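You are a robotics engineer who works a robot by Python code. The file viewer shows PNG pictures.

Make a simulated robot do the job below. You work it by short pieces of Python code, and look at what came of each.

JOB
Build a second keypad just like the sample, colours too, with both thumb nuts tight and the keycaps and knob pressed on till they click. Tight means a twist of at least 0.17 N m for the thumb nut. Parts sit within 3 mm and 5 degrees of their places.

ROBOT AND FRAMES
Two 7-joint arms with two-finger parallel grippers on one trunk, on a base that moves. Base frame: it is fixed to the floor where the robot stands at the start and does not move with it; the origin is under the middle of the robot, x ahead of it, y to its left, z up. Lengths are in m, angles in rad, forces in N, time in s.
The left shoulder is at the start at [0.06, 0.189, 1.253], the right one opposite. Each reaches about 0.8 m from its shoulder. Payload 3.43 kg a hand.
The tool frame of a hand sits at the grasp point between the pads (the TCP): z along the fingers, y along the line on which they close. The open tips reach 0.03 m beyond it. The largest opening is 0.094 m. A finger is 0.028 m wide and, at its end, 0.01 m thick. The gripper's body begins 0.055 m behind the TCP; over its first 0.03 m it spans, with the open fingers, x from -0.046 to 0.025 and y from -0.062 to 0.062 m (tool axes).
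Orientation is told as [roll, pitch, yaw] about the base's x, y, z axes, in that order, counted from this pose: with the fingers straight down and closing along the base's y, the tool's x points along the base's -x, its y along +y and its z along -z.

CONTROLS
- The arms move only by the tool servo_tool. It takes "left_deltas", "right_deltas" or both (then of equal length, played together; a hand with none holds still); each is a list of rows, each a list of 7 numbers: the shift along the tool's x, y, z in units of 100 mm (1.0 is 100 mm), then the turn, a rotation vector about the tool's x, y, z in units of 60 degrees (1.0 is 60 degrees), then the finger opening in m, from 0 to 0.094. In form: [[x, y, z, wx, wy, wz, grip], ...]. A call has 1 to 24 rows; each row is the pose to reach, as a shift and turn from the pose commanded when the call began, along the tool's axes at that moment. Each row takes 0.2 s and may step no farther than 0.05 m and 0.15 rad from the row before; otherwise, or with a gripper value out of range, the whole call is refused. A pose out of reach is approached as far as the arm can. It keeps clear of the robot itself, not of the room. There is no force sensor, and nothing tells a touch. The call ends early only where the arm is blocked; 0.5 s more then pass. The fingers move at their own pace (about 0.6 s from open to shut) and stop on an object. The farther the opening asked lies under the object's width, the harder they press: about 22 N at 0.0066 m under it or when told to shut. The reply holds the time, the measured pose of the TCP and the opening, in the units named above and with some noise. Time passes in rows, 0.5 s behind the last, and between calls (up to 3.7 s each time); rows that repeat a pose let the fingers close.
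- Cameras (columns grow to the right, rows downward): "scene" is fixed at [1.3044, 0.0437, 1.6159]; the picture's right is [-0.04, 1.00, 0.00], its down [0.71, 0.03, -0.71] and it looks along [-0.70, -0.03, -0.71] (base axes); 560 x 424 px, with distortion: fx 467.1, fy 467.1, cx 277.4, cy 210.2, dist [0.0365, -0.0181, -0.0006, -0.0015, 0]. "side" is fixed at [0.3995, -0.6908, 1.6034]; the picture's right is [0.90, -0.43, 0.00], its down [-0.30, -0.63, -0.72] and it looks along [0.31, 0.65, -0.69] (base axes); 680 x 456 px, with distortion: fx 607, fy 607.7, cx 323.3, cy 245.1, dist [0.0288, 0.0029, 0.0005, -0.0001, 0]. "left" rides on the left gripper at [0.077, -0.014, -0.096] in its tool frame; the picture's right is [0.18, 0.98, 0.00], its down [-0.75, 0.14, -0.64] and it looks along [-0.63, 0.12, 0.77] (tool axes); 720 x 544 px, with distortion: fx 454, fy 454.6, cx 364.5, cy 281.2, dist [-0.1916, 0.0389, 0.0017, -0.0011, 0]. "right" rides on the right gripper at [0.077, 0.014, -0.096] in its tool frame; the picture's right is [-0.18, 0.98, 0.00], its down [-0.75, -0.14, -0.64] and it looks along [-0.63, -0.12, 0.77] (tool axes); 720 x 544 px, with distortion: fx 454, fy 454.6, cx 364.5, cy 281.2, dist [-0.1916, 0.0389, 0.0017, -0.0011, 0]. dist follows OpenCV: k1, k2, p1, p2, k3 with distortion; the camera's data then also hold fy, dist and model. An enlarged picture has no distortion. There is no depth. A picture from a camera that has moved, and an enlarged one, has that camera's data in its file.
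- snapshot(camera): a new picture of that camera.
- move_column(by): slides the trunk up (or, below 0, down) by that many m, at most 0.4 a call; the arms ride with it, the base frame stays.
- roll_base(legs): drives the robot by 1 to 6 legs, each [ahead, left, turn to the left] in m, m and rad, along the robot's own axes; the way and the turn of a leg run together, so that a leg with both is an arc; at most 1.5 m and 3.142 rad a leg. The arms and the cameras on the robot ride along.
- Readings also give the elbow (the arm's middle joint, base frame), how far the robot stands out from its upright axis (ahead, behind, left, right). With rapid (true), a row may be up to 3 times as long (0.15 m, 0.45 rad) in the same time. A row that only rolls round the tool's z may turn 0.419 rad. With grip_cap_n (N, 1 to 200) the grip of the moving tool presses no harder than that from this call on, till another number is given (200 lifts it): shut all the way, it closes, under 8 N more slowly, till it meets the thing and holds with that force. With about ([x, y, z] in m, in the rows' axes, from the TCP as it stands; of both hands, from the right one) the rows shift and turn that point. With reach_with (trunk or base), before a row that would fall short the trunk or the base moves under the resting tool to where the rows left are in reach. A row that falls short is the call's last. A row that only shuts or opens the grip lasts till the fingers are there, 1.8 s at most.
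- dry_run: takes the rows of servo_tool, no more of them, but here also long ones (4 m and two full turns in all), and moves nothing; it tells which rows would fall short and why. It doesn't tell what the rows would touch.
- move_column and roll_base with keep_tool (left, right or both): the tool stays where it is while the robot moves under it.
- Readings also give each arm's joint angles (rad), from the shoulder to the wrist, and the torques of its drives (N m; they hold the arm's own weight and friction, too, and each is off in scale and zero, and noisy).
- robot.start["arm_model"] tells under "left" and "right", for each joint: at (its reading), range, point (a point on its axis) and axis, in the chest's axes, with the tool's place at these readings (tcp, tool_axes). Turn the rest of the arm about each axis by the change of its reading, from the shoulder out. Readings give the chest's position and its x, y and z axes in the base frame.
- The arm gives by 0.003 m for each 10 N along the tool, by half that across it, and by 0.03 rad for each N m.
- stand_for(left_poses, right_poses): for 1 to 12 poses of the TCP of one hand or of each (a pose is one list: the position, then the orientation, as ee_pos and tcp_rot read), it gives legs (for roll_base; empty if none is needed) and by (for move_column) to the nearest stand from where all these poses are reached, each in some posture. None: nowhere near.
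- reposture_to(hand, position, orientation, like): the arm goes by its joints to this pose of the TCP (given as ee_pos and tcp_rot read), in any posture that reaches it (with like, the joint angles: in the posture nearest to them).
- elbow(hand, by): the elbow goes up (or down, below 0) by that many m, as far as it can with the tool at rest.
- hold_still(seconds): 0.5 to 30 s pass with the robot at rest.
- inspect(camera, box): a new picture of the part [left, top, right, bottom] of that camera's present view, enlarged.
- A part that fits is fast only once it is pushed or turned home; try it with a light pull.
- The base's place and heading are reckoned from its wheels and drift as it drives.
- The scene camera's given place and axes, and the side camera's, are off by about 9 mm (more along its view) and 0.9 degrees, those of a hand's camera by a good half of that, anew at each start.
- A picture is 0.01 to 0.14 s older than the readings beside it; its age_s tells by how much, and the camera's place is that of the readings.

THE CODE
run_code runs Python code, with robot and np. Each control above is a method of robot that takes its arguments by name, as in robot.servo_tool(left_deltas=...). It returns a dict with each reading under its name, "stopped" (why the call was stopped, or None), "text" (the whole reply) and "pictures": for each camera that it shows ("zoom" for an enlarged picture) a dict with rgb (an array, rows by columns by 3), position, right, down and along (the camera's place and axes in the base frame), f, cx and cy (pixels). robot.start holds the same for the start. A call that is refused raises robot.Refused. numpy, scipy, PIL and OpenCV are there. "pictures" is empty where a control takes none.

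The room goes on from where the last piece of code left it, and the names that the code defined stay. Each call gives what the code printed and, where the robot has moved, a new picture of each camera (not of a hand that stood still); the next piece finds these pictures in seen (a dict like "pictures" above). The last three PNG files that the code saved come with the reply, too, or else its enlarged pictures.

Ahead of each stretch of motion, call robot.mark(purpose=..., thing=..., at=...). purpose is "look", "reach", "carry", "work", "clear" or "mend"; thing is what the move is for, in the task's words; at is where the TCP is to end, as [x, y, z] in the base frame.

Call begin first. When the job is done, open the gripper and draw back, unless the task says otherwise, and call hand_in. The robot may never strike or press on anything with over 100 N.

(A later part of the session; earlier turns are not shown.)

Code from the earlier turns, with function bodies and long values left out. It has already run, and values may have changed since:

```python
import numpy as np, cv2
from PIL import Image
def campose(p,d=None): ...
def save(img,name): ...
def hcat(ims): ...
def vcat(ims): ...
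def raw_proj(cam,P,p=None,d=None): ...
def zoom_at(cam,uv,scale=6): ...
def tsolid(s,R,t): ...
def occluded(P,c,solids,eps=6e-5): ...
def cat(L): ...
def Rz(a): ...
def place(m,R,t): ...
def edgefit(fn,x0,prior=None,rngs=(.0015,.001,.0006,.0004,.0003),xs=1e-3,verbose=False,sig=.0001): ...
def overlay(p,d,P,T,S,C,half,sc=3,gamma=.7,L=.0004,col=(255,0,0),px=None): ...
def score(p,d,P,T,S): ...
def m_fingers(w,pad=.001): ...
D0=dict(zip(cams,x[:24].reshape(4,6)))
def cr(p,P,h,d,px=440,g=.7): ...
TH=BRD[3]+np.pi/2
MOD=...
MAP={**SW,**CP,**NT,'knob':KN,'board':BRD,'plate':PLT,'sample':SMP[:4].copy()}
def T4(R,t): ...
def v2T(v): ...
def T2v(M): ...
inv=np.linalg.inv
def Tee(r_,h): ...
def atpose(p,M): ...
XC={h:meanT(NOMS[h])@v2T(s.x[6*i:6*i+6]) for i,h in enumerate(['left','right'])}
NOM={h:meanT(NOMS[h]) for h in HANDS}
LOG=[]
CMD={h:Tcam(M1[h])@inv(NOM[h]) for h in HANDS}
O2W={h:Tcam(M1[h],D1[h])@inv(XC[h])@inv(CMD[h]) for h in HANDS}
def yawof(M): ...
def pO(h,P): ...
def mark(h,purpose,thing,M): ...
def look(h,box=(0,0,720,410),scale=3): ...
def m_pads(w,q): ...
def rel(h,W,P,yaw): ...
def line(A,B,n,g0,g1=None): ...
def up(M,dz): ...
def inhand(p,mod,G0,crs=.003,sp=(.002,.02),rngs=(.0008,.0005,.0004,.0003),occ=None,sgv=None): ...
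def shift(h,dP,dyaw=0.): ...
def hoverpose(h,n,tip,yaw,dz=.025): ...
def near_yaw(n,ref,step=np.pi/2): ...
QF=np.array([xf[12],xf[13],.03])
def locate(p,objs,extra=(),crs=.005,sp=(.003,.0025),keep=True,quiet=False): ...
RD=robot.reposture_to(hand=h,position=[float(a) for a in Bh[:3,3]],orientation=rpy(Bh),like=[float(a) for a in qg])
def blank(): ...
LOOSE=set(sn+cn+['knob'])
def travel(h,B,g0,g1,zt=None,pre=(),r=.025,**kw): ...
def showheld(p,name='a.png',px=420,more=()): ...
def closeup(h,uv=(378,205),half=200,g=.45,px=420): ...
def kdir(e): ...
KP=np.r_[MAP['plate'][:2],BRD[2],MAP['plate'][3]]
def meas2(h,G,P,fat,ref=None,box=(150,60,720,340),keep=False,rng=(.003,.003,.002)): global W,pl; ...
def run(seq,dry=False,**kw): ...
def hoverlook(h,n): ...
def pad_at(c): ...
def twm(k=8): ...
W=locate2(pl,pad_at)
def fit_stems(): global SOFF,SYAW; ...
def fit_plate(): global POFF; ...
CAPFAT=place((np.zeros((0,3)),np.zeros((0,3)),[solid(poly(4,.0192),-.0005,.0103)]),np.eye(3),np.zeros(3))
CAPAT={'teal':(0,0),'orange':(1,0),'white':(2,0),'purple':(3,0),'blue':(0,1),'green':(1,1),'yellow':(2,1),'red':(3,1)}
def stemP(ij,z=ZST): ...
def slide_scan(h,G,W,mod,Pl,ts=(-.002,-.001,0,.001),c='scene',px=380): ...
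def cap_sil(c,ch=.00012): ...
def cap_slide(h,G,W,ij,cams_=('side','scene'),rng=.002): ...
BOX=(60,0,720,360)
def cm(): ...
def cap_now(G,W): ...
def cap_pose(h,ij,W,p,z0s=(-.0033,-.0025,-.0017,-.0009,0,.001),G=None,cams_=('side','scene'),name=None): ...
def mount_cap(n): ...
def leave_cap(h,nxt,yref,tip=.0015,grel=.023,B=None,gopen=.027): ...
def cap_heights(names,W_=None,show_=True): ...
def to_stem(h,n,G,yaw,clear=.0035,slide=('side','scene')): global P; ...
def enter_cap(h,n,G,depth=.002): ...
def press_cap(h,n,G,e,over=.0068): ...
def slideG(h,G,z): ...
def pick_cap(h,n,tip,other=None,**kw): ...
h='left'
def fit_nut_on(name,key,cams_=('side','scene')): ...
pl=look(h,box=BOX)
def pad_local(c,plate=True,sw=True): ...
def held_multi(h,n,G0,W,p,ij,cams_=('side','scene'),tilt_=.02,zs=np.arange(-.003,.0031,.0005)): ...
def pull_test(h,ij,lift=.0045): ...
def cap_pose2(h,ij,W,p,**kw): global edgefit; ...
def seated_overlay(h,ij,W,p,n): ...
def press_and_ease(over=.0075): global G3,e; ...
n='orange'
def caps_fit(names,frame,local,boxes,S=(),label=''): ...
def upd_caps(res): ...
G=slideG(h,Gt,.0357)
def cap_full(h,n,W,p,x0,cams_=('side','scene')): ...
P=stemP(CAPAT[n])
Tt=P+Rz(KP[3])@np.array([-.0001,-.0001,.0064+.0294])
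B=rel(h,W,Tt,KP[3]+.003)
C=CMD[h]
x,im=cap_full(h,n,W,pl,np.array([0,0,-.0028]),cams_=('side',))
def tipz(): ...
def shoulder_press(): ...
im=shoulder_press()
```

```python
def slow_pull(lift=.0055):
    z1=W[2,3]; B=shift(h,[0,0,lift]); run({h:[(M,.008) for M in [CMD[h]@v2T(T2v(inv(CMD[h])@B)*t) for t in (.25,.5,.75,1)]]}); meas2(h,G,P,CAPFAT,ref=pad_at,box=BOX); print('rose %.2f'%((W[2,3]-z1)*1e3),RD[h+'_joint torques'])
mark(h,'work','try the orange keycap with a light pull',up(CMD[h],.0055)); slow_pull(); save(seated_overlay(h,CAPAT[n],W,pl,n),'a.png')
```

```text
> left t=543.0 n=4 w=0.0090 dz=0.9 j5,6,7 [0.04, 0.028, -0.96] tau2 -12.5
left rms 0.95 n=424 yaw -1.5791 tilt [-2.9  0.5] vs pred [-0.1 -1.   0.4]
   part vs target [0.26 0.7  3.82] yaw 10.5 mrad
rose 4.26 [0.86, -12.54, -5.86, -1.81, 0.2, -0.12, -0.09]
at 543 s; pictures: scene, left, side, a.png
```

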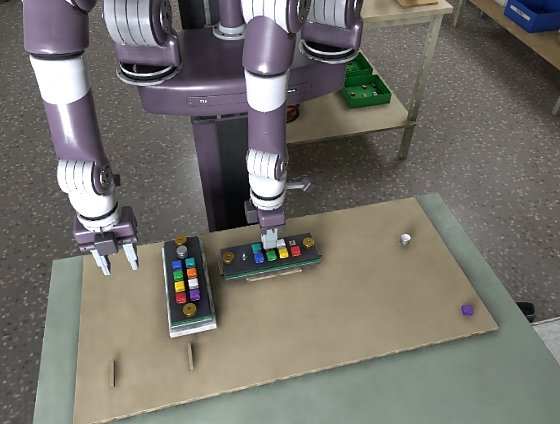

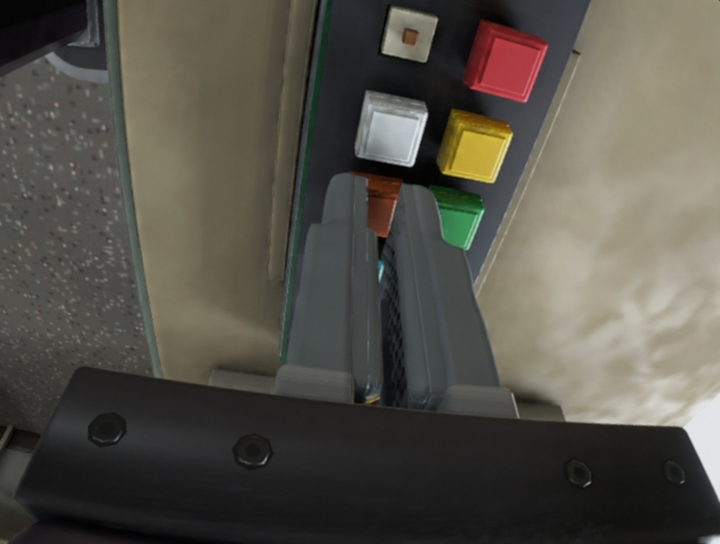

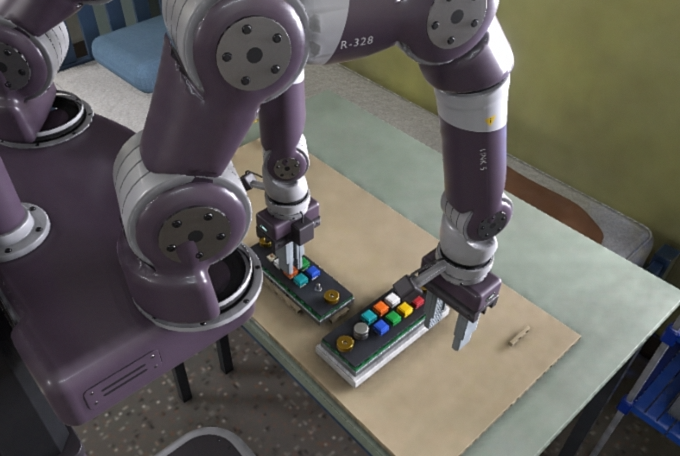

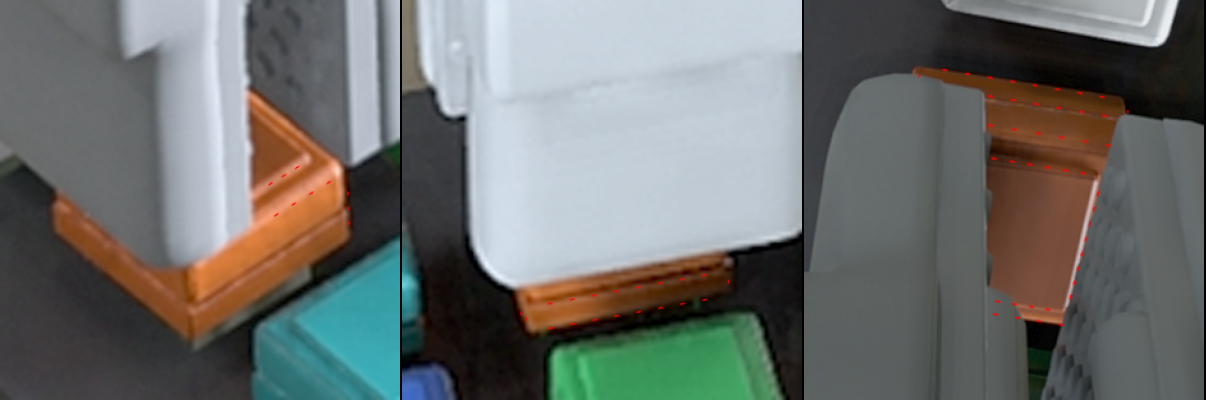

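```python
mount_cap('orange'); n='purple'
A=CMD[h]; B=hoverpose(h,n,.0083,near_yaw(n,TH-.3),dz=.02); s=travel(h,B,.008,.016,zt=pO(h,[0,0,.905])[2],vmax=.042)
mark(h,'reach','the purple keycap',up(B,-.02)); run({h:s},grip_cap_n=200)
p,Wh=hoverlook(h,n); B=rel(h,Wh,MAP[n][:3]+[0,0,.03+.0083-.0004],near_yaw(n,yawof(Wh)))
run({h:line(CMD[h],B,4,.016)+[(B,.016)]}); pg=look(h,box=(0,0,720,400)); Wg=locate(pg,[n],crs=.003,keep=False); G=inv(Wg)@T4(Rz(MAP[n][3]),MAP[n][:3]); print(np.round(G[:3,3]*1e3,2),RD[h+'_joint torques'])
z=zoom_at('scene',raw_proj('scene',MAP[n][:3],d=D0['scene'])[0]); save(hcat([closeup(h,px=450,g=.6),cr(z,MAP[n][:3]+[0,0,.008],.022,D0['scene'],450)]),'a.png')
```

```text
> left t=546.8 n=14 w=0.0161 dz=1.3 j5,6,7 [0.005, 0.684, -0.599] tau2 -18.5
left fit rms 1.13 n=65 tool [0.7861 0.3915 0.8691] yaw-TH -0.2824 tilt [-3.6 -1. ] vs pred [ 1.45 -3.21 -0.46] [-0.4 -0.2 -0.2]
held: rms 0.94 n=76 pos [ 1.38  3.23 55.99] rot vs guess [-0.   0.   1.1]
   lone part: z by picture 0.8691, by readings 0.8707
 > left t=547.9 n=5 w=0.0161 dz=0.2 j5,6,7 [0.005, 0.688, -0.606] tau2 -18.0
left fit rms 1.41 n=23 tool [0.7811 0.3949 0.8511] yaw-TH -0.2841 tilt [-5.8  0.1] vs pred [-1.04 -3.64 -1.02] [-0.3  0.2 -0.2]
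[-3.63 -0.17 38.05] [0.95, -18.01, -8.81, -4.64, 0.18, -0.07, -0.1]
at 548 s; pictures: scene, left, side, a.png
```

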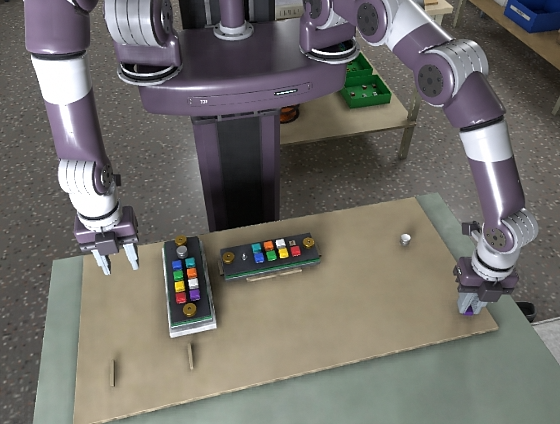

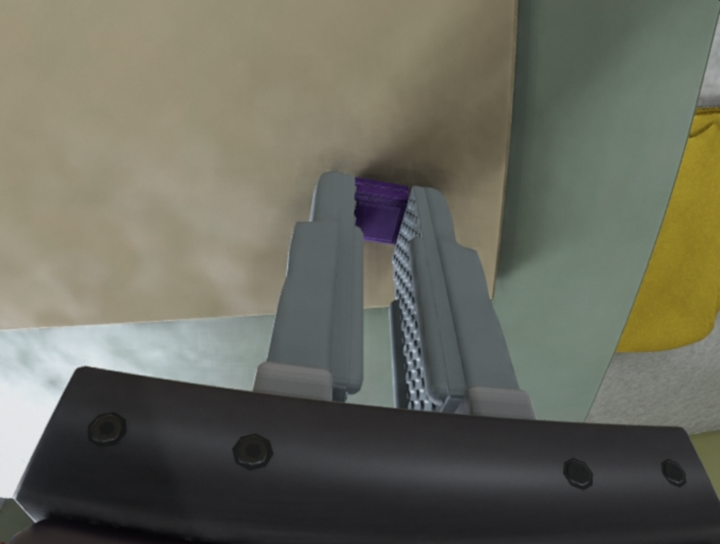

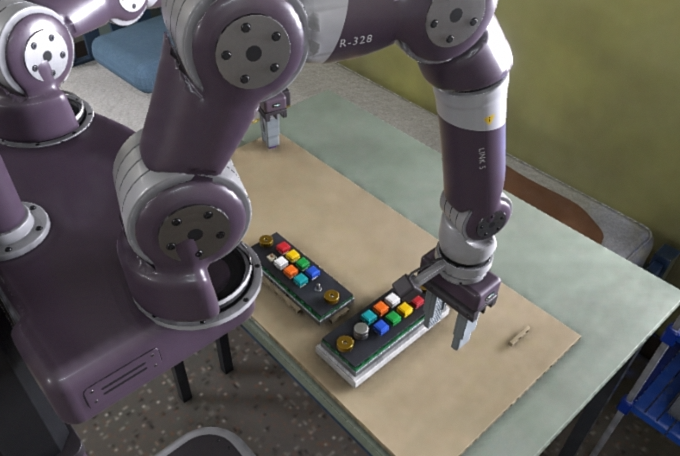

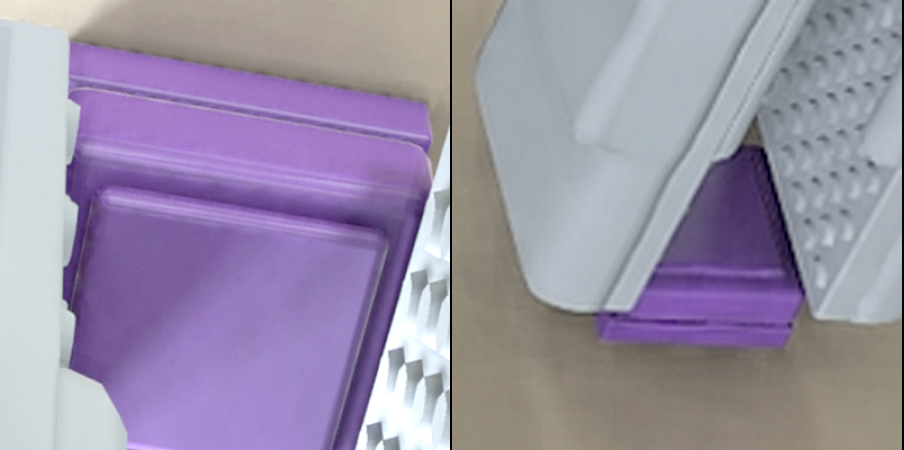

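```python
print(h,n,CMD[h],RD.keys() if hasattr(RD,'keys') else RD)
blank()
```

```text
left purple [[-0.9999 -0.0048  0.      0.7855]
 [-0.0048  0.9999 -0.      0.3915]
 [ 0.      0.     -1.      0.8504]
 [ 0.      0.      0.      1.    ]] dict_keys(['stopped', 'text', 'time_s', 'left_ee_pos', 'left_tcp_rot', 'left_width', 'left_joint angles', 'left_joint torques', 'left_elbow', 'right_ee_pos', 'right_tcp_rot', 'right_width', 'right_joint angles', 'right_joint torques', 'right_elbow', "left joints allow a turn about the tool's z of", 'trunk travel left (down, up)', 'robot x, y, heading', 'stands out', 'chest position', 'chest axes', 'pictures'])
at 548 s; pictures: none, as the robot has not moved
```

```python
print(np.round(G,4)); print(MAP['purple'],MAP['knob'],LOOSE,KP)
r=robot.snapshot(camera='left'); Image.fromarray(r['pictures']['left']['rgb']).save('l.png')
```

```text
[[-1.      0.0038  0.0001 -0.0036]
 [ 0.0038  1.     -0.0058 -0.0002]
 [-0.0001 -0.0058 -1.      0.038 ]
 [ 0.      0.      0.      1.    ]]
[0.7848 0.3945 0.8131 0.0062] [0.6079 0.2982 0.8131 0.    ] {'purple', 'knob'} [ 0.673  -0.0059  0.8315 -1.2933]
at 548 s; pictures: l.png
```

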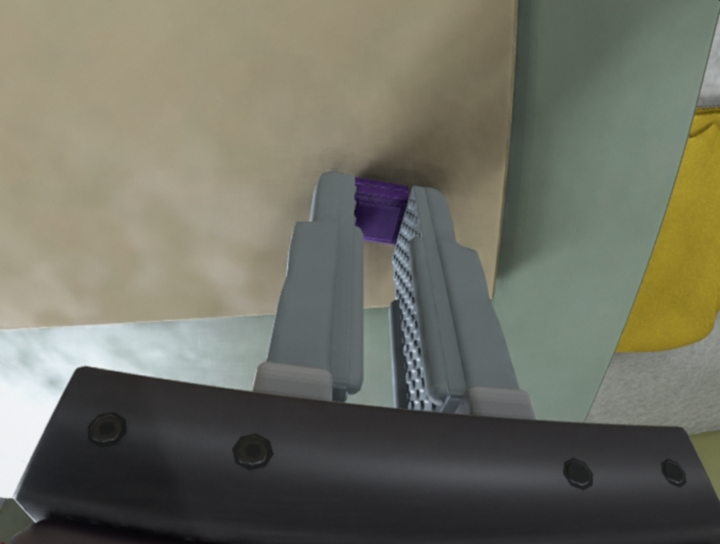

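```python
pl=look(h)
G1=inhand(pl,MOD[n],G,sgv=[.003,.002,.0003,.0002,.0002,.02],crs=.004)
ims=[showheld(pl,None,500)]
z=robot.inspect(camera='left',box=[310,150,450,270])['pictures']['zoom']['rgb']
Image.fromarray(z).save('z.png'); save(ims[0],'a.png')
```

```text
held: rms 1.02 n=64 pos [ 0.15 -0.05 38.13] rot vs guess [0. 0. 1.]
at 548 s; pictures: z.png, a.png
```

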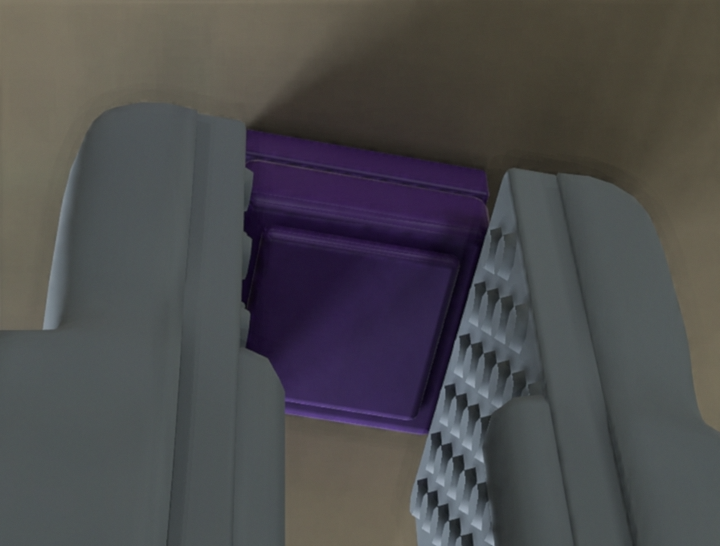

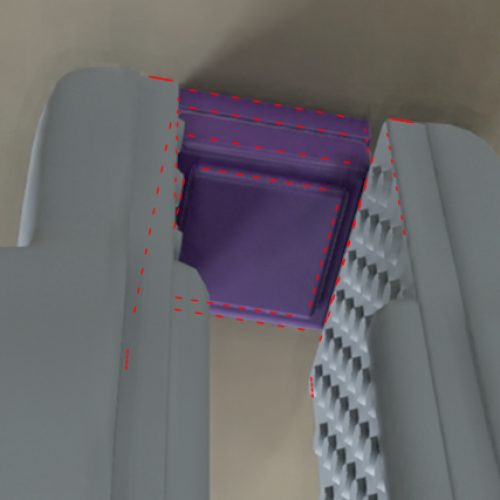

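```python
G=G1
mark(h,'reach','the purple keycap',CMD[h])
run({h:[(CMD[h],.008)]},grip_cap_n=10)
pl=look(h); G=inhand(pl,MOD[n],G,sgv=[.003,.002,.0003,.0002,.0002,.02],crs=.002)
showheld(pl,'a.png',500)
```

```text
> left t=548.6 n=1 w=0.0081 dz=0.1 j5,6,7 [0.005, 0.689, -0.6] tau2 -18.4
held: rms 0.90 n=18 pos [-0.99 -0.04 38.16] rot vs guess [  0.   -0.1 -20.2]
at 549 s; pictures: scene, left, side, a.png
```

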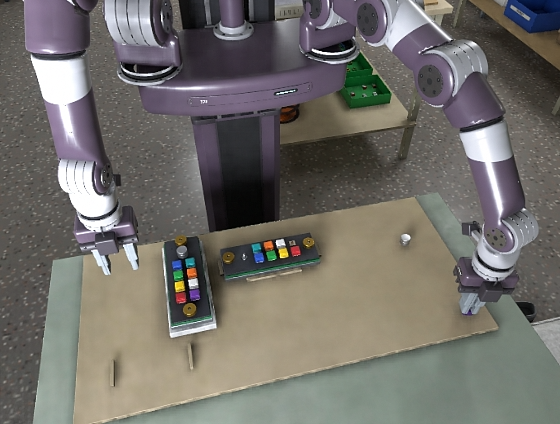

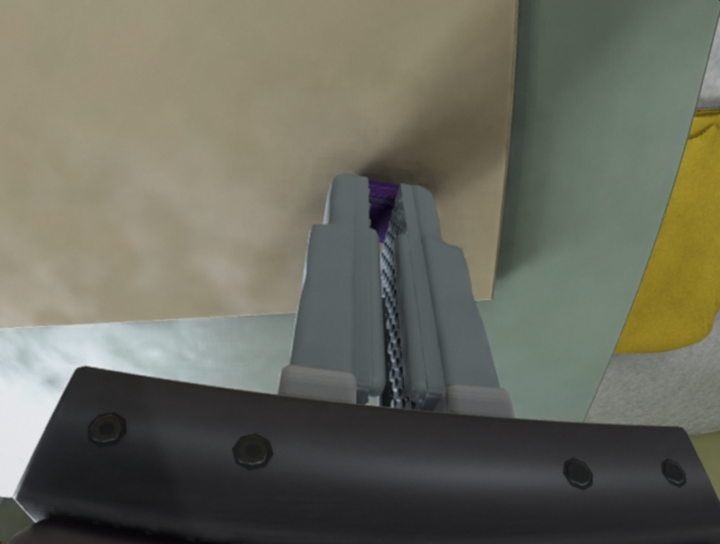

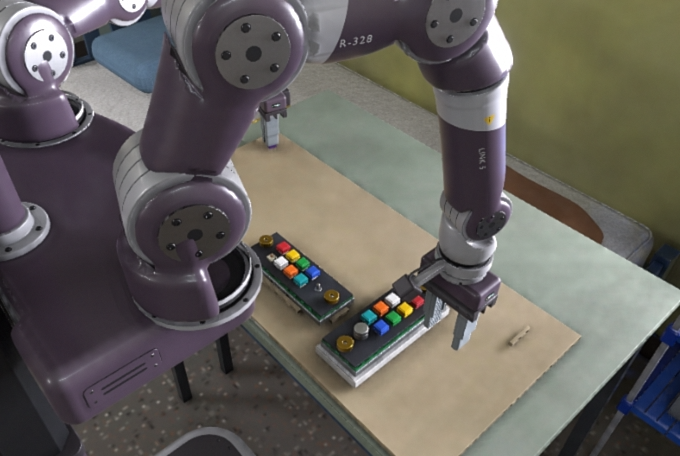

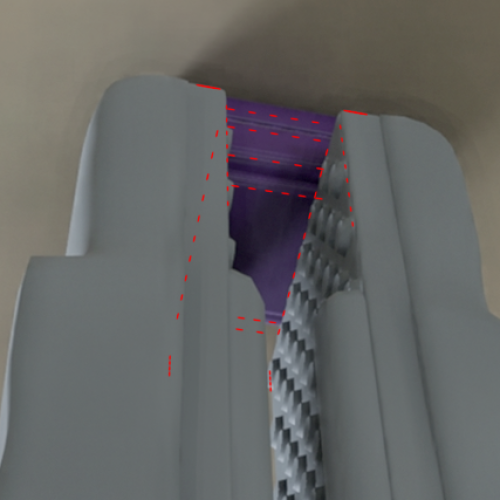

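```python
for L in LOG[-75:]:
    rd=L['rd']
    if 'left_width' not in rd: continue
    C=O2W['left']@L['cmd']['left']; E=Tee(rd,'left')
    print('%.1f'%rd['time_s'],'w %.4f'%rd['left_width'],'cmdW',np.round(C[:3,3],4),'cmd z %.4f'%L['cmd']['left'][2,3],'ee z %.4f'%E[2,3], 'cam z', '%.4f'%(L['cam']['left']@inv(NOM['left']))[2,3] if 'left' in L['cam'] else '', 'tau2',rd['left_joint torques'][1])
print({k:np.round(v,4) for k,v in MAP.items() if k in CAPAT})
print(MOD['purple'][2])
save(zoom_at('side',(272,143))['rgb'] if False else Image.fromarray(robot.inspect(camera='side',box=[242,115,302,160])['pictures']['zoom']['rgb']),'a.png')
```

```text
442.6 w 0.0278 cmdW [0.7507 0.3136 0.8677] cmd z 0.8652 ee z 0.8635 cam z  tau2 -16.65
443.2 w 0.0278 cmdW [0.7507 0.3136 0.8677] cmd z 0.8652 ee z 0.8635 cam z  tau2 -16.43
443.7 w 0.0278 cmdW [0.7507 0.3136 0.8677] cmd z 0.8652 ee z 0.8635 cam z  tau2 -16.94
444.2 w 0.0278 cmdW [0.7507 0.3136 0.8677] cmd z 0.8652 ee z 0.8635 cam z  tau2 -16.67
444.7 w 0.0278 cmdW [0.7507 0.3136 0.8677] cmd z 0.8652 ee z 0.8634 cam z  tau2 -16.73
445.2 w 0.0278 cmdW [0.7507 0.3136 0.8677] cmd z 0.8652 ee z 0.8635 cam z  tau2 -16.71
449.2 w 0.0278 cmdW [0.7507 0.3136 0.8677] cmd z 0.8652 ee z 0.8638 cam z  tau2 -16.24
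450.6 w 0.0278 cmdW [0.7507 0.3136 0.8677] cmd z 0.8652 ee z 0.8636 cam z  tau2 -17.15
452.7 w 0.0278 cmdW [0.7507 0.3136 0.8677] cmd z 0.8652 ee z 0.8636 cam z  tau2 -16.93
454.0 w 0.0278 cmdW [0.7507 0.3136 0.8677] cmd z 0.8652 ee z 0.8632 cam z  tau2 -16.63
454.7 w 0.0278 cmdW [0.7507 0.3136 0.8677] cmd z 0.8652 ee z 0.8632 cam z  tau2 -16.81
455.8 w 0.0278 cmdW [0.7507 0.3136 0.8677] cmd z 0.8652 ee z 0.8632 cam z  tau2 -16.46
456.5 w 0.0278 cmdW [0.7507 0.3136 0.8677] cmd z 0.8652 ee z 0.8633 cam z  tau2 -16.41
457.3 w 0.0278 cmdW [0.7507 0.3136 0.8677] cmd z 0.8652 ee z 0.8647 cam z  tau2 -16.21
458.0 w 0.0278 cmdW [0.7507 0.3136 0.8677] cmd z 0.8652 ee z 0.8651 cam z  tau2 -17.27
458.7 w 0.0278 cmdW [0.7507 0.3136 0.8677] cmd z 0.8652 ee z 0.8654 cam z  tau2 -16.74
459.7 w 0.0278 cmdW [0.7507 0.3136 0.8677] cmd z 0.8652 ee z 0.8653 cam z  tau2 -16.64
460.6 w 0.0278 cmdW [0.7507 0.3136 0.8677] cmd z 0.8652 ee z 0.8643 cam z  tau2 -16.36
461.9 w 0.0278 cmdW [0.7507 0.3136 0.8677] cmd z 0.8652 ee z 0.8630 cam z  tau2 -16.21
464.5 w 0.0278 cmdW [0.7507 0.3136 0.8677] cmd z 0.8652 ee z 0.8629 cam z  tau2 -16.21
465.9 w 0.0278 cmdW [0.7507 0.3136 0.8677] cmd z 0.8652 ee z 0.8628 cam z  tau2 -16.67
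468.2 w 0.0278 cmdW [0.7507 0.3136 0.8677] cmd z 0.8652 ee z 0.8628 cam z  tau2 -17.33
469.3 w 0.0278 cmdW [0.7507 0.3136 0.8677] cmd z 0.8652 ee z 0.8628 cam z  tau2 -16.83
470.4 w 0.0278 cmdW [0.7507 0.3136 0.8677] cmd z 0.8652 ee z 0.8633 cam z  tau2 -17.27
471.8 w 0.0278 cmdW [0.7507 0.3136 0.8677] cmd z 0.8652 ee z 0.8647 cam z  tau2 -16.26
473.6 w 0.0278 cmdW [0.7507 0.3136 0.8677] cmd z 0.8652 ee z 0.8645 cam z  tau2 -17.09
475.1 w 0.0278 cmdW [0.7507 0.3136 0.8677] cmd z 0.8652 ee z 0.8646 cam z  tau2 -16.73
476.9 w 0.0278 cmdW [0.7507 0.3136 0.8677] cmd z 0.8652 ee z 0.8647 cam z  tau2 -16.45
478.2 w 0.0278 cmdW [0.7507 0.3136 0.8677] cmd z 0.8652 ee z 0.8645 cam z  tau2 -16.84
478.9 w 0.0278 cmdW [0.7507 0.3136 0.8677] cmd z 0.8652 ee z 0.8646 cam z  tau2 -16.26
480.4 w 0.0278 cmdW [0.7507 0.3136 0.8677] cmd z 0.8652 ee z 0.8645 cam z  tau2 -16.2
482.7 w 0.0278 cmdW [0.7507 0.3136 0.8677] cmd z 0.8652 ee z 0.8645 cam z  tau2 -16.28
484.1 w 0.0278 cmdW [0.7507 0.3136 0.8677] cmd z 0.8652 ee z 0.8643 cam z  tau2 -16.8
487.5 w 0.0278 cmdW [0.7507 0.3136 0.8677] cmd z 0.8652 ee z 0.8641 cam z  tau2 -17.21
488.7 w 0.0278 cmdW [0.7507 0.3136 0.8677] cmd z 0.8652 ee z 0.8644 cam z  tau2 -16.98
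489.5 w 0.0278 cmdW [0.7507 0.3136 0.8677] cmd z 0.8652 ee z 0.8638 cam z  tau2 -16.29
490.8 w 0.0278 cmdW [0.7507 0.3136 0.8677] cmd z 0.8652 ee z 0.8637 cam z  tau2 -16.71
495.6 w 0.0178 cmdW [0.7508 0.3139 0.845 ] cmd z 0.8425 ee z 0.8408 cam z  tau2 -17.1
498.8 w 0.0178 cmdW [0.6702 0.0518 0.8809] cmd z 0.8783 ee z 0.8768 cam z  tau2 -13.35
499.6 w 0.0178 cmdW [0.6706 0.049  0.8783] cmd z 0.8758 ee z 0.8744 cam z  tau2 -13.47
500.8 w 0.0178 cmdW [0.6708 0.0498 0.8733] cmd z 0.8708 ee z 0.8702 cam z  tau2 -13.7
501.7 w 0.0178 cmdW [0.6709 0.0493 0.8657] cmd z 0.8632 ee z 0.8683 cam z  tau2 -9.05
503.0 w 0.0180 cmdW [0.6709 0.0493 0.8765] cmd z 0.8740 ee z 0.8735 cam z  tau2 -14.41
506.1 w 0.0266 cmdW [0.8052 0.2769 0.8694] cmd z 0.8669 ee z 0.8652 cam z  tau2 -17.96
507.8 w 0.0173 cmdW [0.8031 0.2784 0.8462] cmd z 0.8436 ee z 0.8416 cam z  tau2 -17.29
511.3 w 0.0168 cmdW [ 0.6676 -0.0344  0.8786] cmd z 0.8761 ee z 0.8745 cam z  tau2 -13.8
512.3 w 0.0168 cmdW [ 0.6663 -0.0358  0.8741] cmd z 0.8716 ee z 0.8720 cam z  tau2 -13.82
513.3 w 0.0168 cmdW [ 0.667  -0.0355  0.8737] cmd z 0.8712 ee z 0.8697 cam z  tau2 -13.56
514.0 w 0.0168 cmdW [ 0.667  -0.0357  0.8644] cmd z 0.8619 ee z 0.8689 cam z  tau2 -6.31
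515.6 w 0.0176 cmdW [ 0.667  -0.0357  0.8771] cmd z 0.8746 ee z 0.8741 cam z  tau2 -14.08
516.7 w 0.0169 cmdW [ 0.667  -0.0357  0.8793] cmd z 0.8768 ee z 0.8756 cam z  tau2 -13.47
518.2 w 0.0169 cmdW [ 0.6676 -0.0356  0.8738] cmd z 0.8713 ee z 0.8723 cam z  tau2 -13.84
519.0 w 0.0169 cmdW [ 0.6675 -0.0358  0.8673] cmd z 0.8648 ee z 0.8721 cam z  tau2 -7.51
520.3 w 0.0176 cmdW [ 0.6675 -0.0358  0.8796] cmd z 0.8771 ee z 0.8759 cam z  tau2 -13.46
521.8 w 0.0166 cmdW [ 0.6669 -0.0367  0.879 ] cmd z 0.8765 ee z 0.8749 cam z  tau2 -14.38
522.9 w 0.0166 cmdW [ 0.6677 -0.0366  0.8765] cmd z 0.8740 ee z 0.8744 cam z  tau2 -14.34
523.8 w 0.0166 cmdW [ 0.667  -0.0362  0.8753] cmd z 0.8728 ee z 0.8718 cam z  tau2 -14.03
524.7 w 0.0168 cmdW [ 0.667  -0.0358  0.8663] cmd z 0.8638 ee z 0.8707 cam z  tau2 -7.34
525.6 w 0.0180 cmdW [ 0.667  -0.0358  0.8727] cmd z 0.8702 ee z 0.8702 cam z  tau2 -14.1
526.9 w 0.0180 cmdW [ 0.6675 -0.0357  0.8782] cmd z 0.8757 ee z 0.8753 cam z  tau2 -13.93
530.3 w 0.0269 cmdW [0.8399 0.1478 0.8738] cmd z 0.8713 ee z 0.8699 cam z  tau2 -17.89
531.6 w 0.0172 cmdW [0.8394 0.148  0.849 ] cmd z 0.8465 ee z 0.8458 cam z  tau2 -17.83
534.4 w 0.0172 cmdW [ 0.6602 -0.0081  0.8828] cmd z 0.8803 ee z 0.8786 cam z  tau2 -12.74
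535.4 w 0.0172 cmdW [ 0.66   -0.0065  0.8804] cmd z 0.8779 ee z 0.8767 cam z  tau2 -13.31
536.3 w 0.0172 cmdW [ 0.6601 -0.0075  0.8767] cmd z 0.8742 ee z 0.8748 cam z  tau2 -11.22
536.7 w 0.0171 cmdW [ 0.6592 -0.0079  0.877 ] cmd z 0.8745 ee z 0.8748 cam z  tau2 -11.48
537.9 w 0.0200 cmdW [ 0.6598 -0.0077  0.8853] cmd z 0.8828 ee z 0.8821 cam z  tau2 -12.64
538.9 w 0.0161 cmdW [ 0.6608 -0.0089  0.8787] cmd z 0.8762 ee z 0.8744 cam z  tau2 -12.62
539.8 w 0.0137 cmdW [ 0.6608 -0.0089  0.8787] cmd z 0.8762 ee z 0.8743 cam z  tau2 -13.09
540.8 w 0.0137 cmdW [ 0.6608 -0.0089  0.8705] cmd z 0.8680 ee z 0.8757 cam z  tau2 -7.23
541.7 w 0.0140 cmdW [ 0.6608 -0.0089  0.8774] cmd z 0.8749 ee z 0.8758 cam z  tau2 -11.78
543.0 w 0.0090 cmdW [ 0.6608 -0.0089  0.8829] cmd z 0.8804 ee z 0.8795 cam z  tau2 -12.54
546.8 w 0.0161 cmdW [0.7848 0.3945 0.8714] cmd z 0.8689 ee z 0.8676 cam z  tau2 -18.54
547.9 w 0.0161 cmdW [0.7836 0.3976 0.8529] cmd z 0.8504 ee z 0.8502 cam z  tau2 -18.01
548.6 w 0.0081 cmdW [0.7836 0.3976 0.8529] cmd z 0.8504 ee z 0.8503 cam z  tau2 -18.44
{'blue': array([0.5864, 0.038 , 0.8131, 0.0335]), 'yellow': array([ 0.795 , -0.0818,  0.8131,  0.2312]), 'green': array([0.7974, 0.0895, 0.8131, 0.0725]), 'white': array([0.8542, 0.0119, 0.8131, 0.2953]), 'orange': array([ 0.8398,  0.1476,  0.8131, -0.566 ]), 'teal': array([ 0.8051,  0.2767,  0.8131, -0.8262]), 'red': array([ 0.7508,  0.3138,  0.8131, -0.0662]), 'purple': array([0.7848, 0.3945, 0.8131, 0.0062])}
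[(array([[ 0.,  1.,  0.],
       [-1.,  0.,  0.],
       [-0., -1.,  0.],
       [ 1., -0.,  0.],
       [ 0.,  0.,  1.],
       [ 0.,  0., -1.]]), array([0.0088, 0.0088, 0.0088, 0.0088, 0.0083, 0.    ])), (array([[ 0.,  1.,  0.],
       [-1.,  0.,  0.],
       [-0., -1.,  0.],
       [ 1., -0.,  0.],
       [ 0.,  0.,  1.],
       [ 0.,  0., -1.]]), array([ 0.0067,  0.0067,  0.0067,  0.0067,  0.0096, -0.0073]))]
at 549 s; pictures: a.png
```

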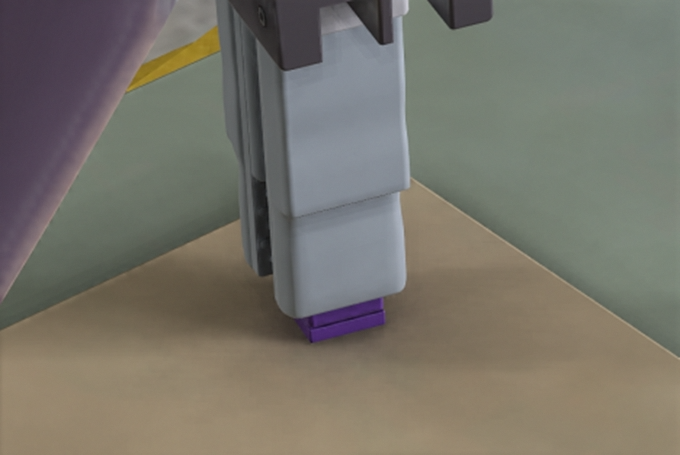

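```python
W0=O2W[h]@pl['rep']@inv(NOM[h]); print(W0[:3,3])
def fing_edges(w):
    L=[]
    for s_ in (1,-1):
        for y in (s_*(w/2+.0007),s_*(w/2+.0097)):
            t=np.linspace(-.009,.009,14); L.append((np.c_[t,np.full(14,y),np.full(14,.03)],np.tile([1.,0,0],(14,1))))
            for a in (-.0137,.0137):
                z=np.linspace(.010,.026,10); L.append((np.c_[np.full(10,a),np.full(10,y),z],np.tile([0,0,1.],(10,1))))
        for a in (-.0137,.0137):
            y=s_*(w/2+np.linspace(.002,.007,5)); L.append((np.c_[np.full(5,a),y,np.full(5,.03)],np.tile([0,1.,0],(5,1))))
    return (*cat(L),m_fingers(RD[h+'_width']+.002,-.0005)[:4])
ims=[]
for c in ('side','scene'):
    z=zoom_at(c,raw_proj(c,W0[:3,3]-[0,0,.03],d=D0[c])[0]); f=place(fing_edges(RD[h+'_width']),W0[:3,:3],W0[:3,3]); row=[]
    for gz in (.0381,.0396,.0411):
        M=W0@slideG(h,G1,gz); m=place(MOD[n],M[:3,:3],M[:3,3])
        row.append(overlay(z,D0[c],np.vstack([f[0],m[0]]),np.vstack([f[1],m[1]]),f[2]+m[2],W0[:3,3]-[0,0,.028],.025,px=420,L=.0003))
    ims.append(hcat(row))
save(vcat(ims),'a.png')
```

```text
[0.7836 0.3983 0.8526]
at 549 s; pictures: a.png
```

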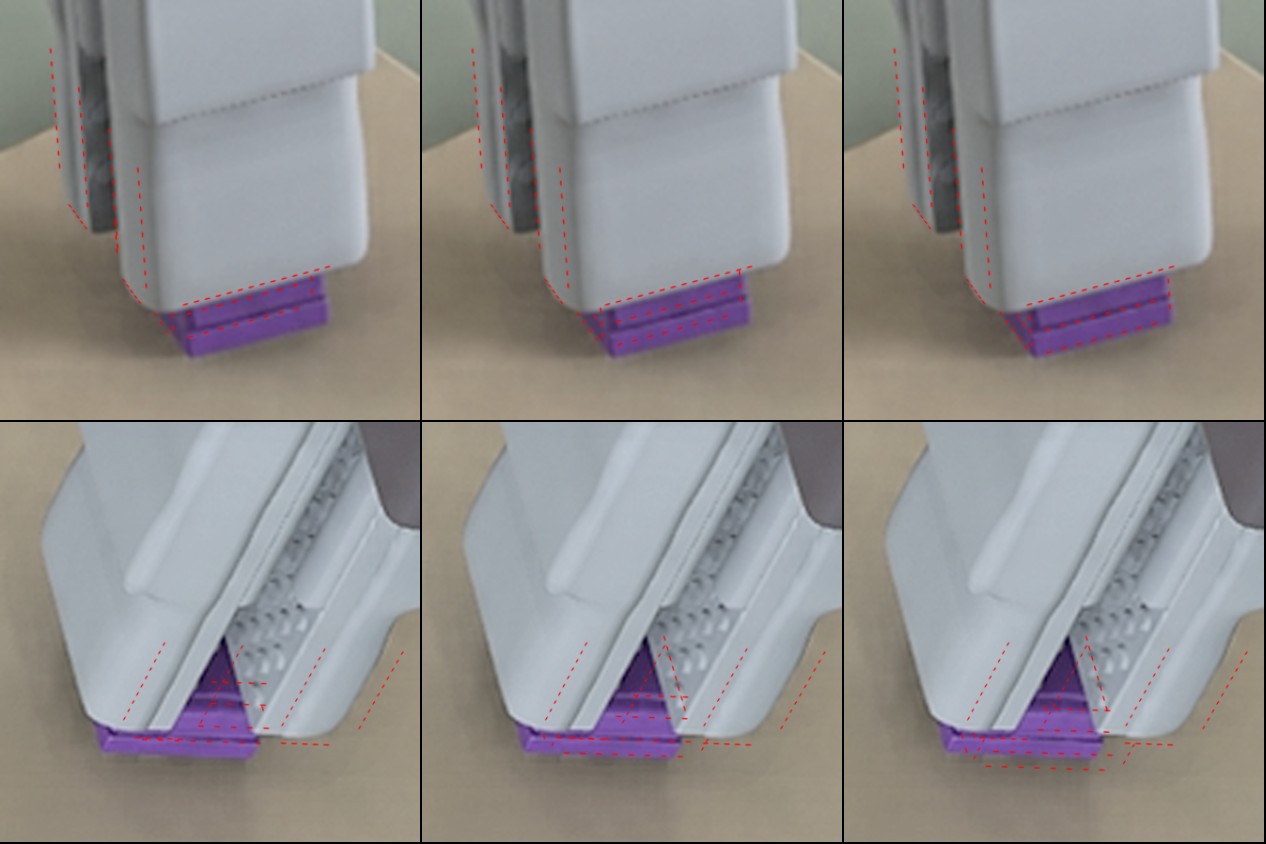

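```python
G=slideG(h,G1,.0408); print(G[:3,3])
B=CMD[h]@T4(np.eye(3),[G[0,3],G[1,3],.0036])
mark(h,'mend','the purple keycap, gripped too high',O2W[h]@B)
A=CMD[h]
run({h:[(A,.016)]+line(A,B,3,.016)+[(B,.016)]})
pl=look(h); G0=G.copy(); G0[:3,3]=[0,0,.0381]; G=inhand(pl,MOD[n],G0,sgv=[.003,.002,.00002,.0002,.0002,.02],crs=.003)
W0=O2W[h]@pl['rep']@inv(NOM[h]); print(W0[:3,3],Tee(RD,h)[2,3],RD[h+'_joint torques'])
ims=[showheld(pl,None,420)]
for c in ('side','scene'):
    z=zoom_at(c,raw_proj(c,W0[:3,3]-[0,0,.03],d=D0[c])[0]); f=place(fing_edges(RD[h+'_width']),W0[:3,:3],W0[:3,3])
    M=W0@G; m=place(MOD[n],M[:3,:3],M[:3,3])
    ims.append(overlay(z,D0[c],np.vstack([f[0],m[0]]),np.vstack([f[1],m[1]]),f[2]+m[2],W0[:3,3]-[0,0,.028],.025,px=420,L=.0003))
save(hcat(ims),'a.png')
```

```text
[-0.0014  0.0003  0.0408]
 > left t=549.9 n=5 w=0.0158 dz=-2.0 j5,6,7 [0.003, 0.705, -0.597] tau2 -14.6
held: rms 1.07 n=58 pos [ 0.11  1.61 38.09] rot vs guess [  0.   -0.4 -62.1]
[0.7823 0.3994 0.8515] 0.8488 [0.22, -14.57, -6.98, -4.16, 0.2, -0.59, -0.06]
at 550 s; pictures: scene, left, side, a.png
```

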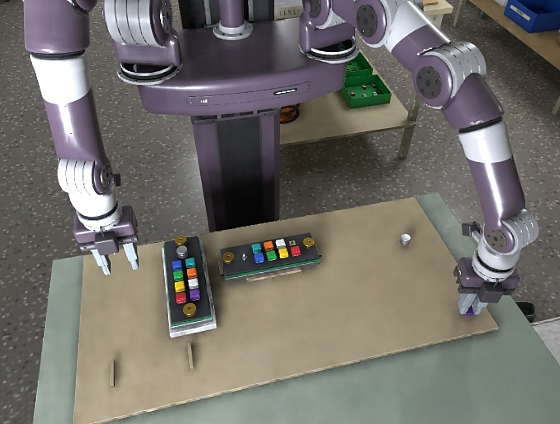

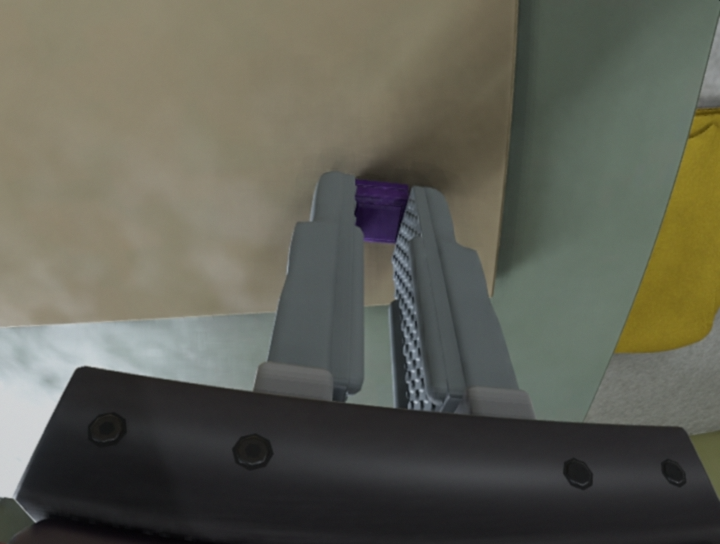

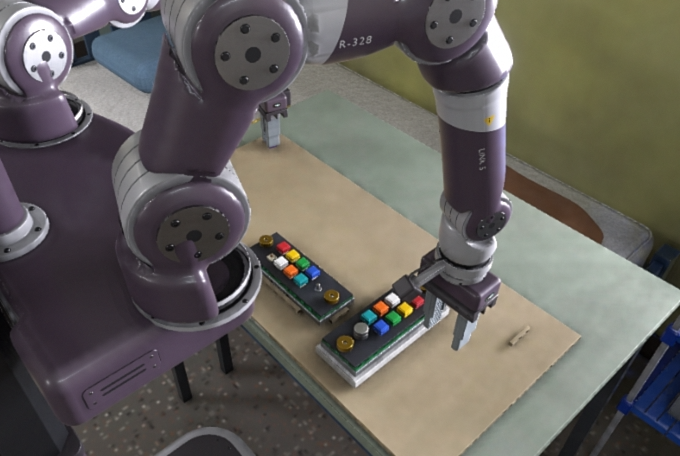

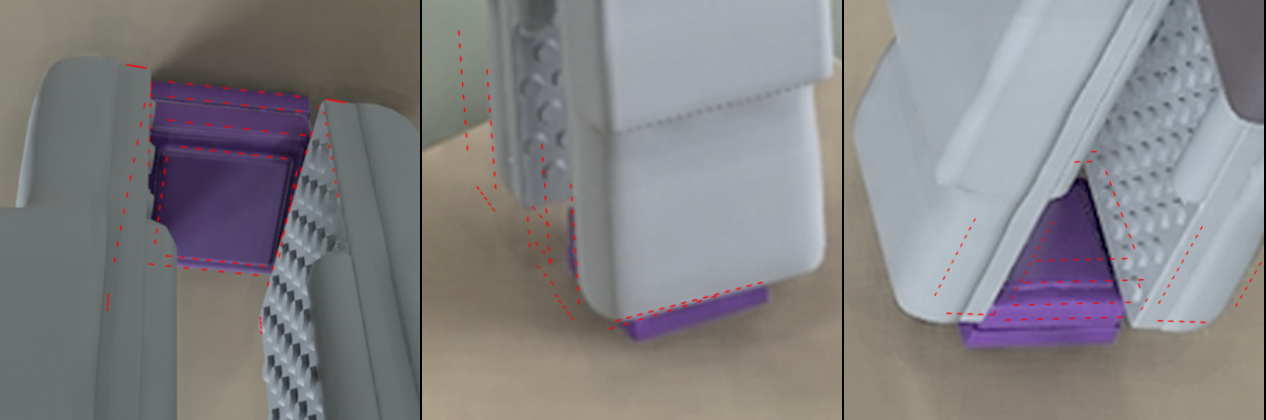

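```python
z=robot.inspect(camera='left',box=[320,160,440,250])['pictures']['zoom']['rgb']
a=((z/255.)**.7*255).astype(np.uint8); Image.fromarray(a).save('z.png')
for gz in (.0381,.0396):
    G0=slideG(h,G,gz); Gx=inhand(pl,MOD[n],G0,sgv=[.003,.002,.00002,.0002,.0002,.1],crs=.002); print(np.arctan2(Gx[1,0],Gx[0,0]))
ims=[]
for c,b in (('side',[252,122,292,152]),('scene',[452,295,492,325])):
    z=robot.inspect(camera=c,box=b)['pictures']['zoom']['rgb']; ims.append(cv2.resize(z,(600,450)))
save(hcat(ims),'a.png'); showheld(pl,'b.png',600)
```

```text
held: rms 0.90 n=56 pos [ 0.1   1.74 38.1 ] rot vs guess [  0.   -0.1 -14.3]
3.0624861136177652
held: rms 0.90 n=61 pos [-0.68  1.99 39.6 ] rot vs guess [  0.   -0.2 -27.8]
3.0489154290669913
at 550 s; pictures: z.png, a.png, b.png
```

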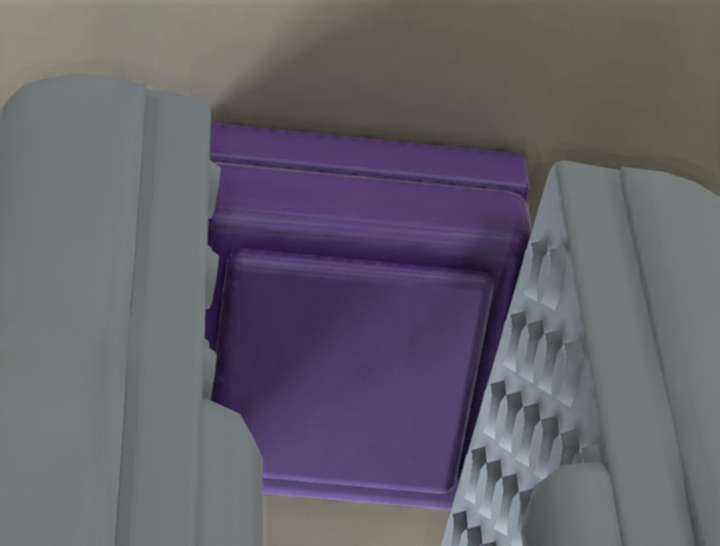

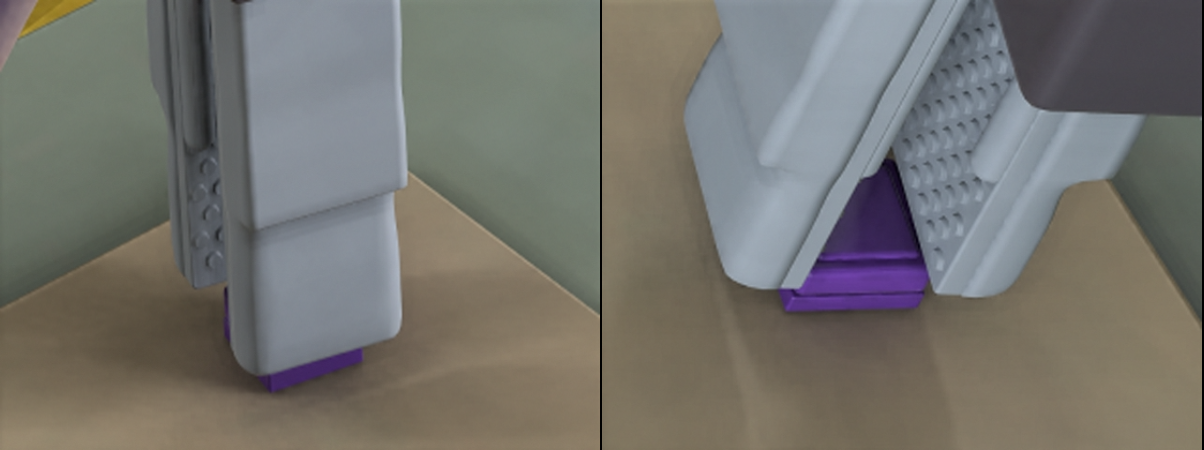

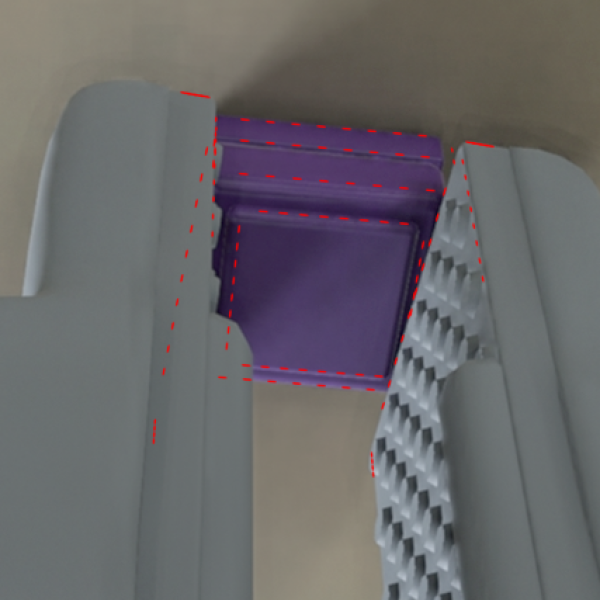

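```python
def rel_fit(h,n,W0,G0,p,cams_=('scene',),mod=None,rng=.004):
    """part relative to the fingers: the fingers' own edges anchor each fixed camera"""
    mod=mod or MOD[n]; w=RD[h+'_width']; Sf=m_fingers(w+.002,-.0005)[:4]; pe=m_pads(w,QF); Z=[]
    L=[]
    for s_ in (1,-1):
        z=np.linspace(.012,.028,12); L.append((np.c_[np.full(12,-QF[0]),np.full(12,s_*(w/2+QF[1])),z],np.tile([0,0,1.],(12,1))))
        yy=s_*(w/2+np.linspace(.0015,.006,6)); L.append((np.c_[np.full(6,-QF[0]),yy,np.full(6,.03)],np.tile([0,1.,0],(6,1))))
    e=cat(L); fe=place((np.vstack([pe[0],e[0]]),np.vstack([pe[1],e[1]]),Sf),W0[:3,:3],W0[:3,3])
    for c in cams_:
        z=zoom_at(c,raw_proj(c,W0[:3,3]-[0,0,.03],d=D0[c])[0]); R,cp=campose(z,D0[c]); v=~occluded(fe[0],cp,fe[2])
        cand=[(score(z,D0[c],fe[0][v]+R[:,0]*a+R[:,1]*b,fe[1][v],[]),a,b) for a in np.arange(-rng,rng,.0003) for b in np.arange(-rng,rng,.0003)]
        x=edgefit(lambda x:[(z,D0[c],fe[0][v]+R[:,:2]@x,fe[1][v],[])],np.array(max(cand)[1:]),rngs=(.0004,.0003)); o=R[:,:2]@x; print('  ',c,'finger offset',np.round(x*1e3,2),'rms %.2f'%edgefit.last['rms'],edgefit.last['n'])
        Z.append((z,D0[c],o,(fe[0][v]+o,fe[1][v])))
    q=atpose(p,W0@XC[h]); Z.append((q,None,np.zeros(3),(fe[0][:0],fe[1][:0]))); St=m_fingers(w+.0016,.0002)[:4]
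    def fn(x,G0=G0):
        M=W0@T4(Rz(x[3])@G0[:3,:3],G0[:3,3]+x[:3]); out=[]
        for z,d,o,_ in Z:
            m=place(mod,M[:3,:3],M[:3,3]+o); out.append((z,d,m[0],m[1],m[2]+[tsolid(s_,W0[:3,:3],W0[:3,3]+o) for s_ in St]))
        return out
    r=(G0@[0,0,.005,1])[:3]-XC[h][:3,3]; r/=r[2]
    cand=[(sum(score(*f) for f in fn(np.r_[r*t+[0,y,0],0])),t,y) for t in np.arange(-.002,.0021,.0004) for y in np.arange(-.0015,.0016,.0005)]
    _,t,y=max(cand); x=edgefit(fn,np.r_[r*t+[0,y,0],0],lambda x:x/np.array([.01,.01,.01,.3]),rngs=(.0005,.0004,.0003))
    Gn=T4(Rz(x[3])@G0[:3,:3],G0[:3,3]+x[:3]); print('   part in tool',np.round(Gn[:3,3]*1e3,2),'yaw %.3f'%((np.arctan2(Gn[1,0],Gn[0,0])+np.pi/4)%(np.pi/2)-np.pi/4),'rms %.2f'%edgefit.last['rms'],edgefit.last['n'])
    ims=[]
    for f,zz in zip(fn(x),Z):
        cp=campose(f[0],f[1])[1]; v=~occluded(f[2],cp,f[4])
        ims.append(overlay(f[0],f[1],np.vstack([f[2][v],zz[3][0]]),np.vstack([f[3][v],zz[3][1]]),[],(W0@Gn)[:3,3]+[0,0,.009]+zz[2],.019,px=600,L=.0002))
    return Gn,hcat(ims)
W0=O2W[h]@CMD[h]; W0[2,3]+=.002
Gs=Gx.copy(); Gs[1,3]=.001
Gn,im=rel_fit(h,n,W0,Gs,pl); save(im,'a.png')
```

```text
scene finger offset [-1.53 -1.68] rms 0.46 [54]
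   part in tool [-0.81  0.94 39.69] yaw -0.075 rms 0.98 [44, 62]
at 550 s; pictures: a.png
```

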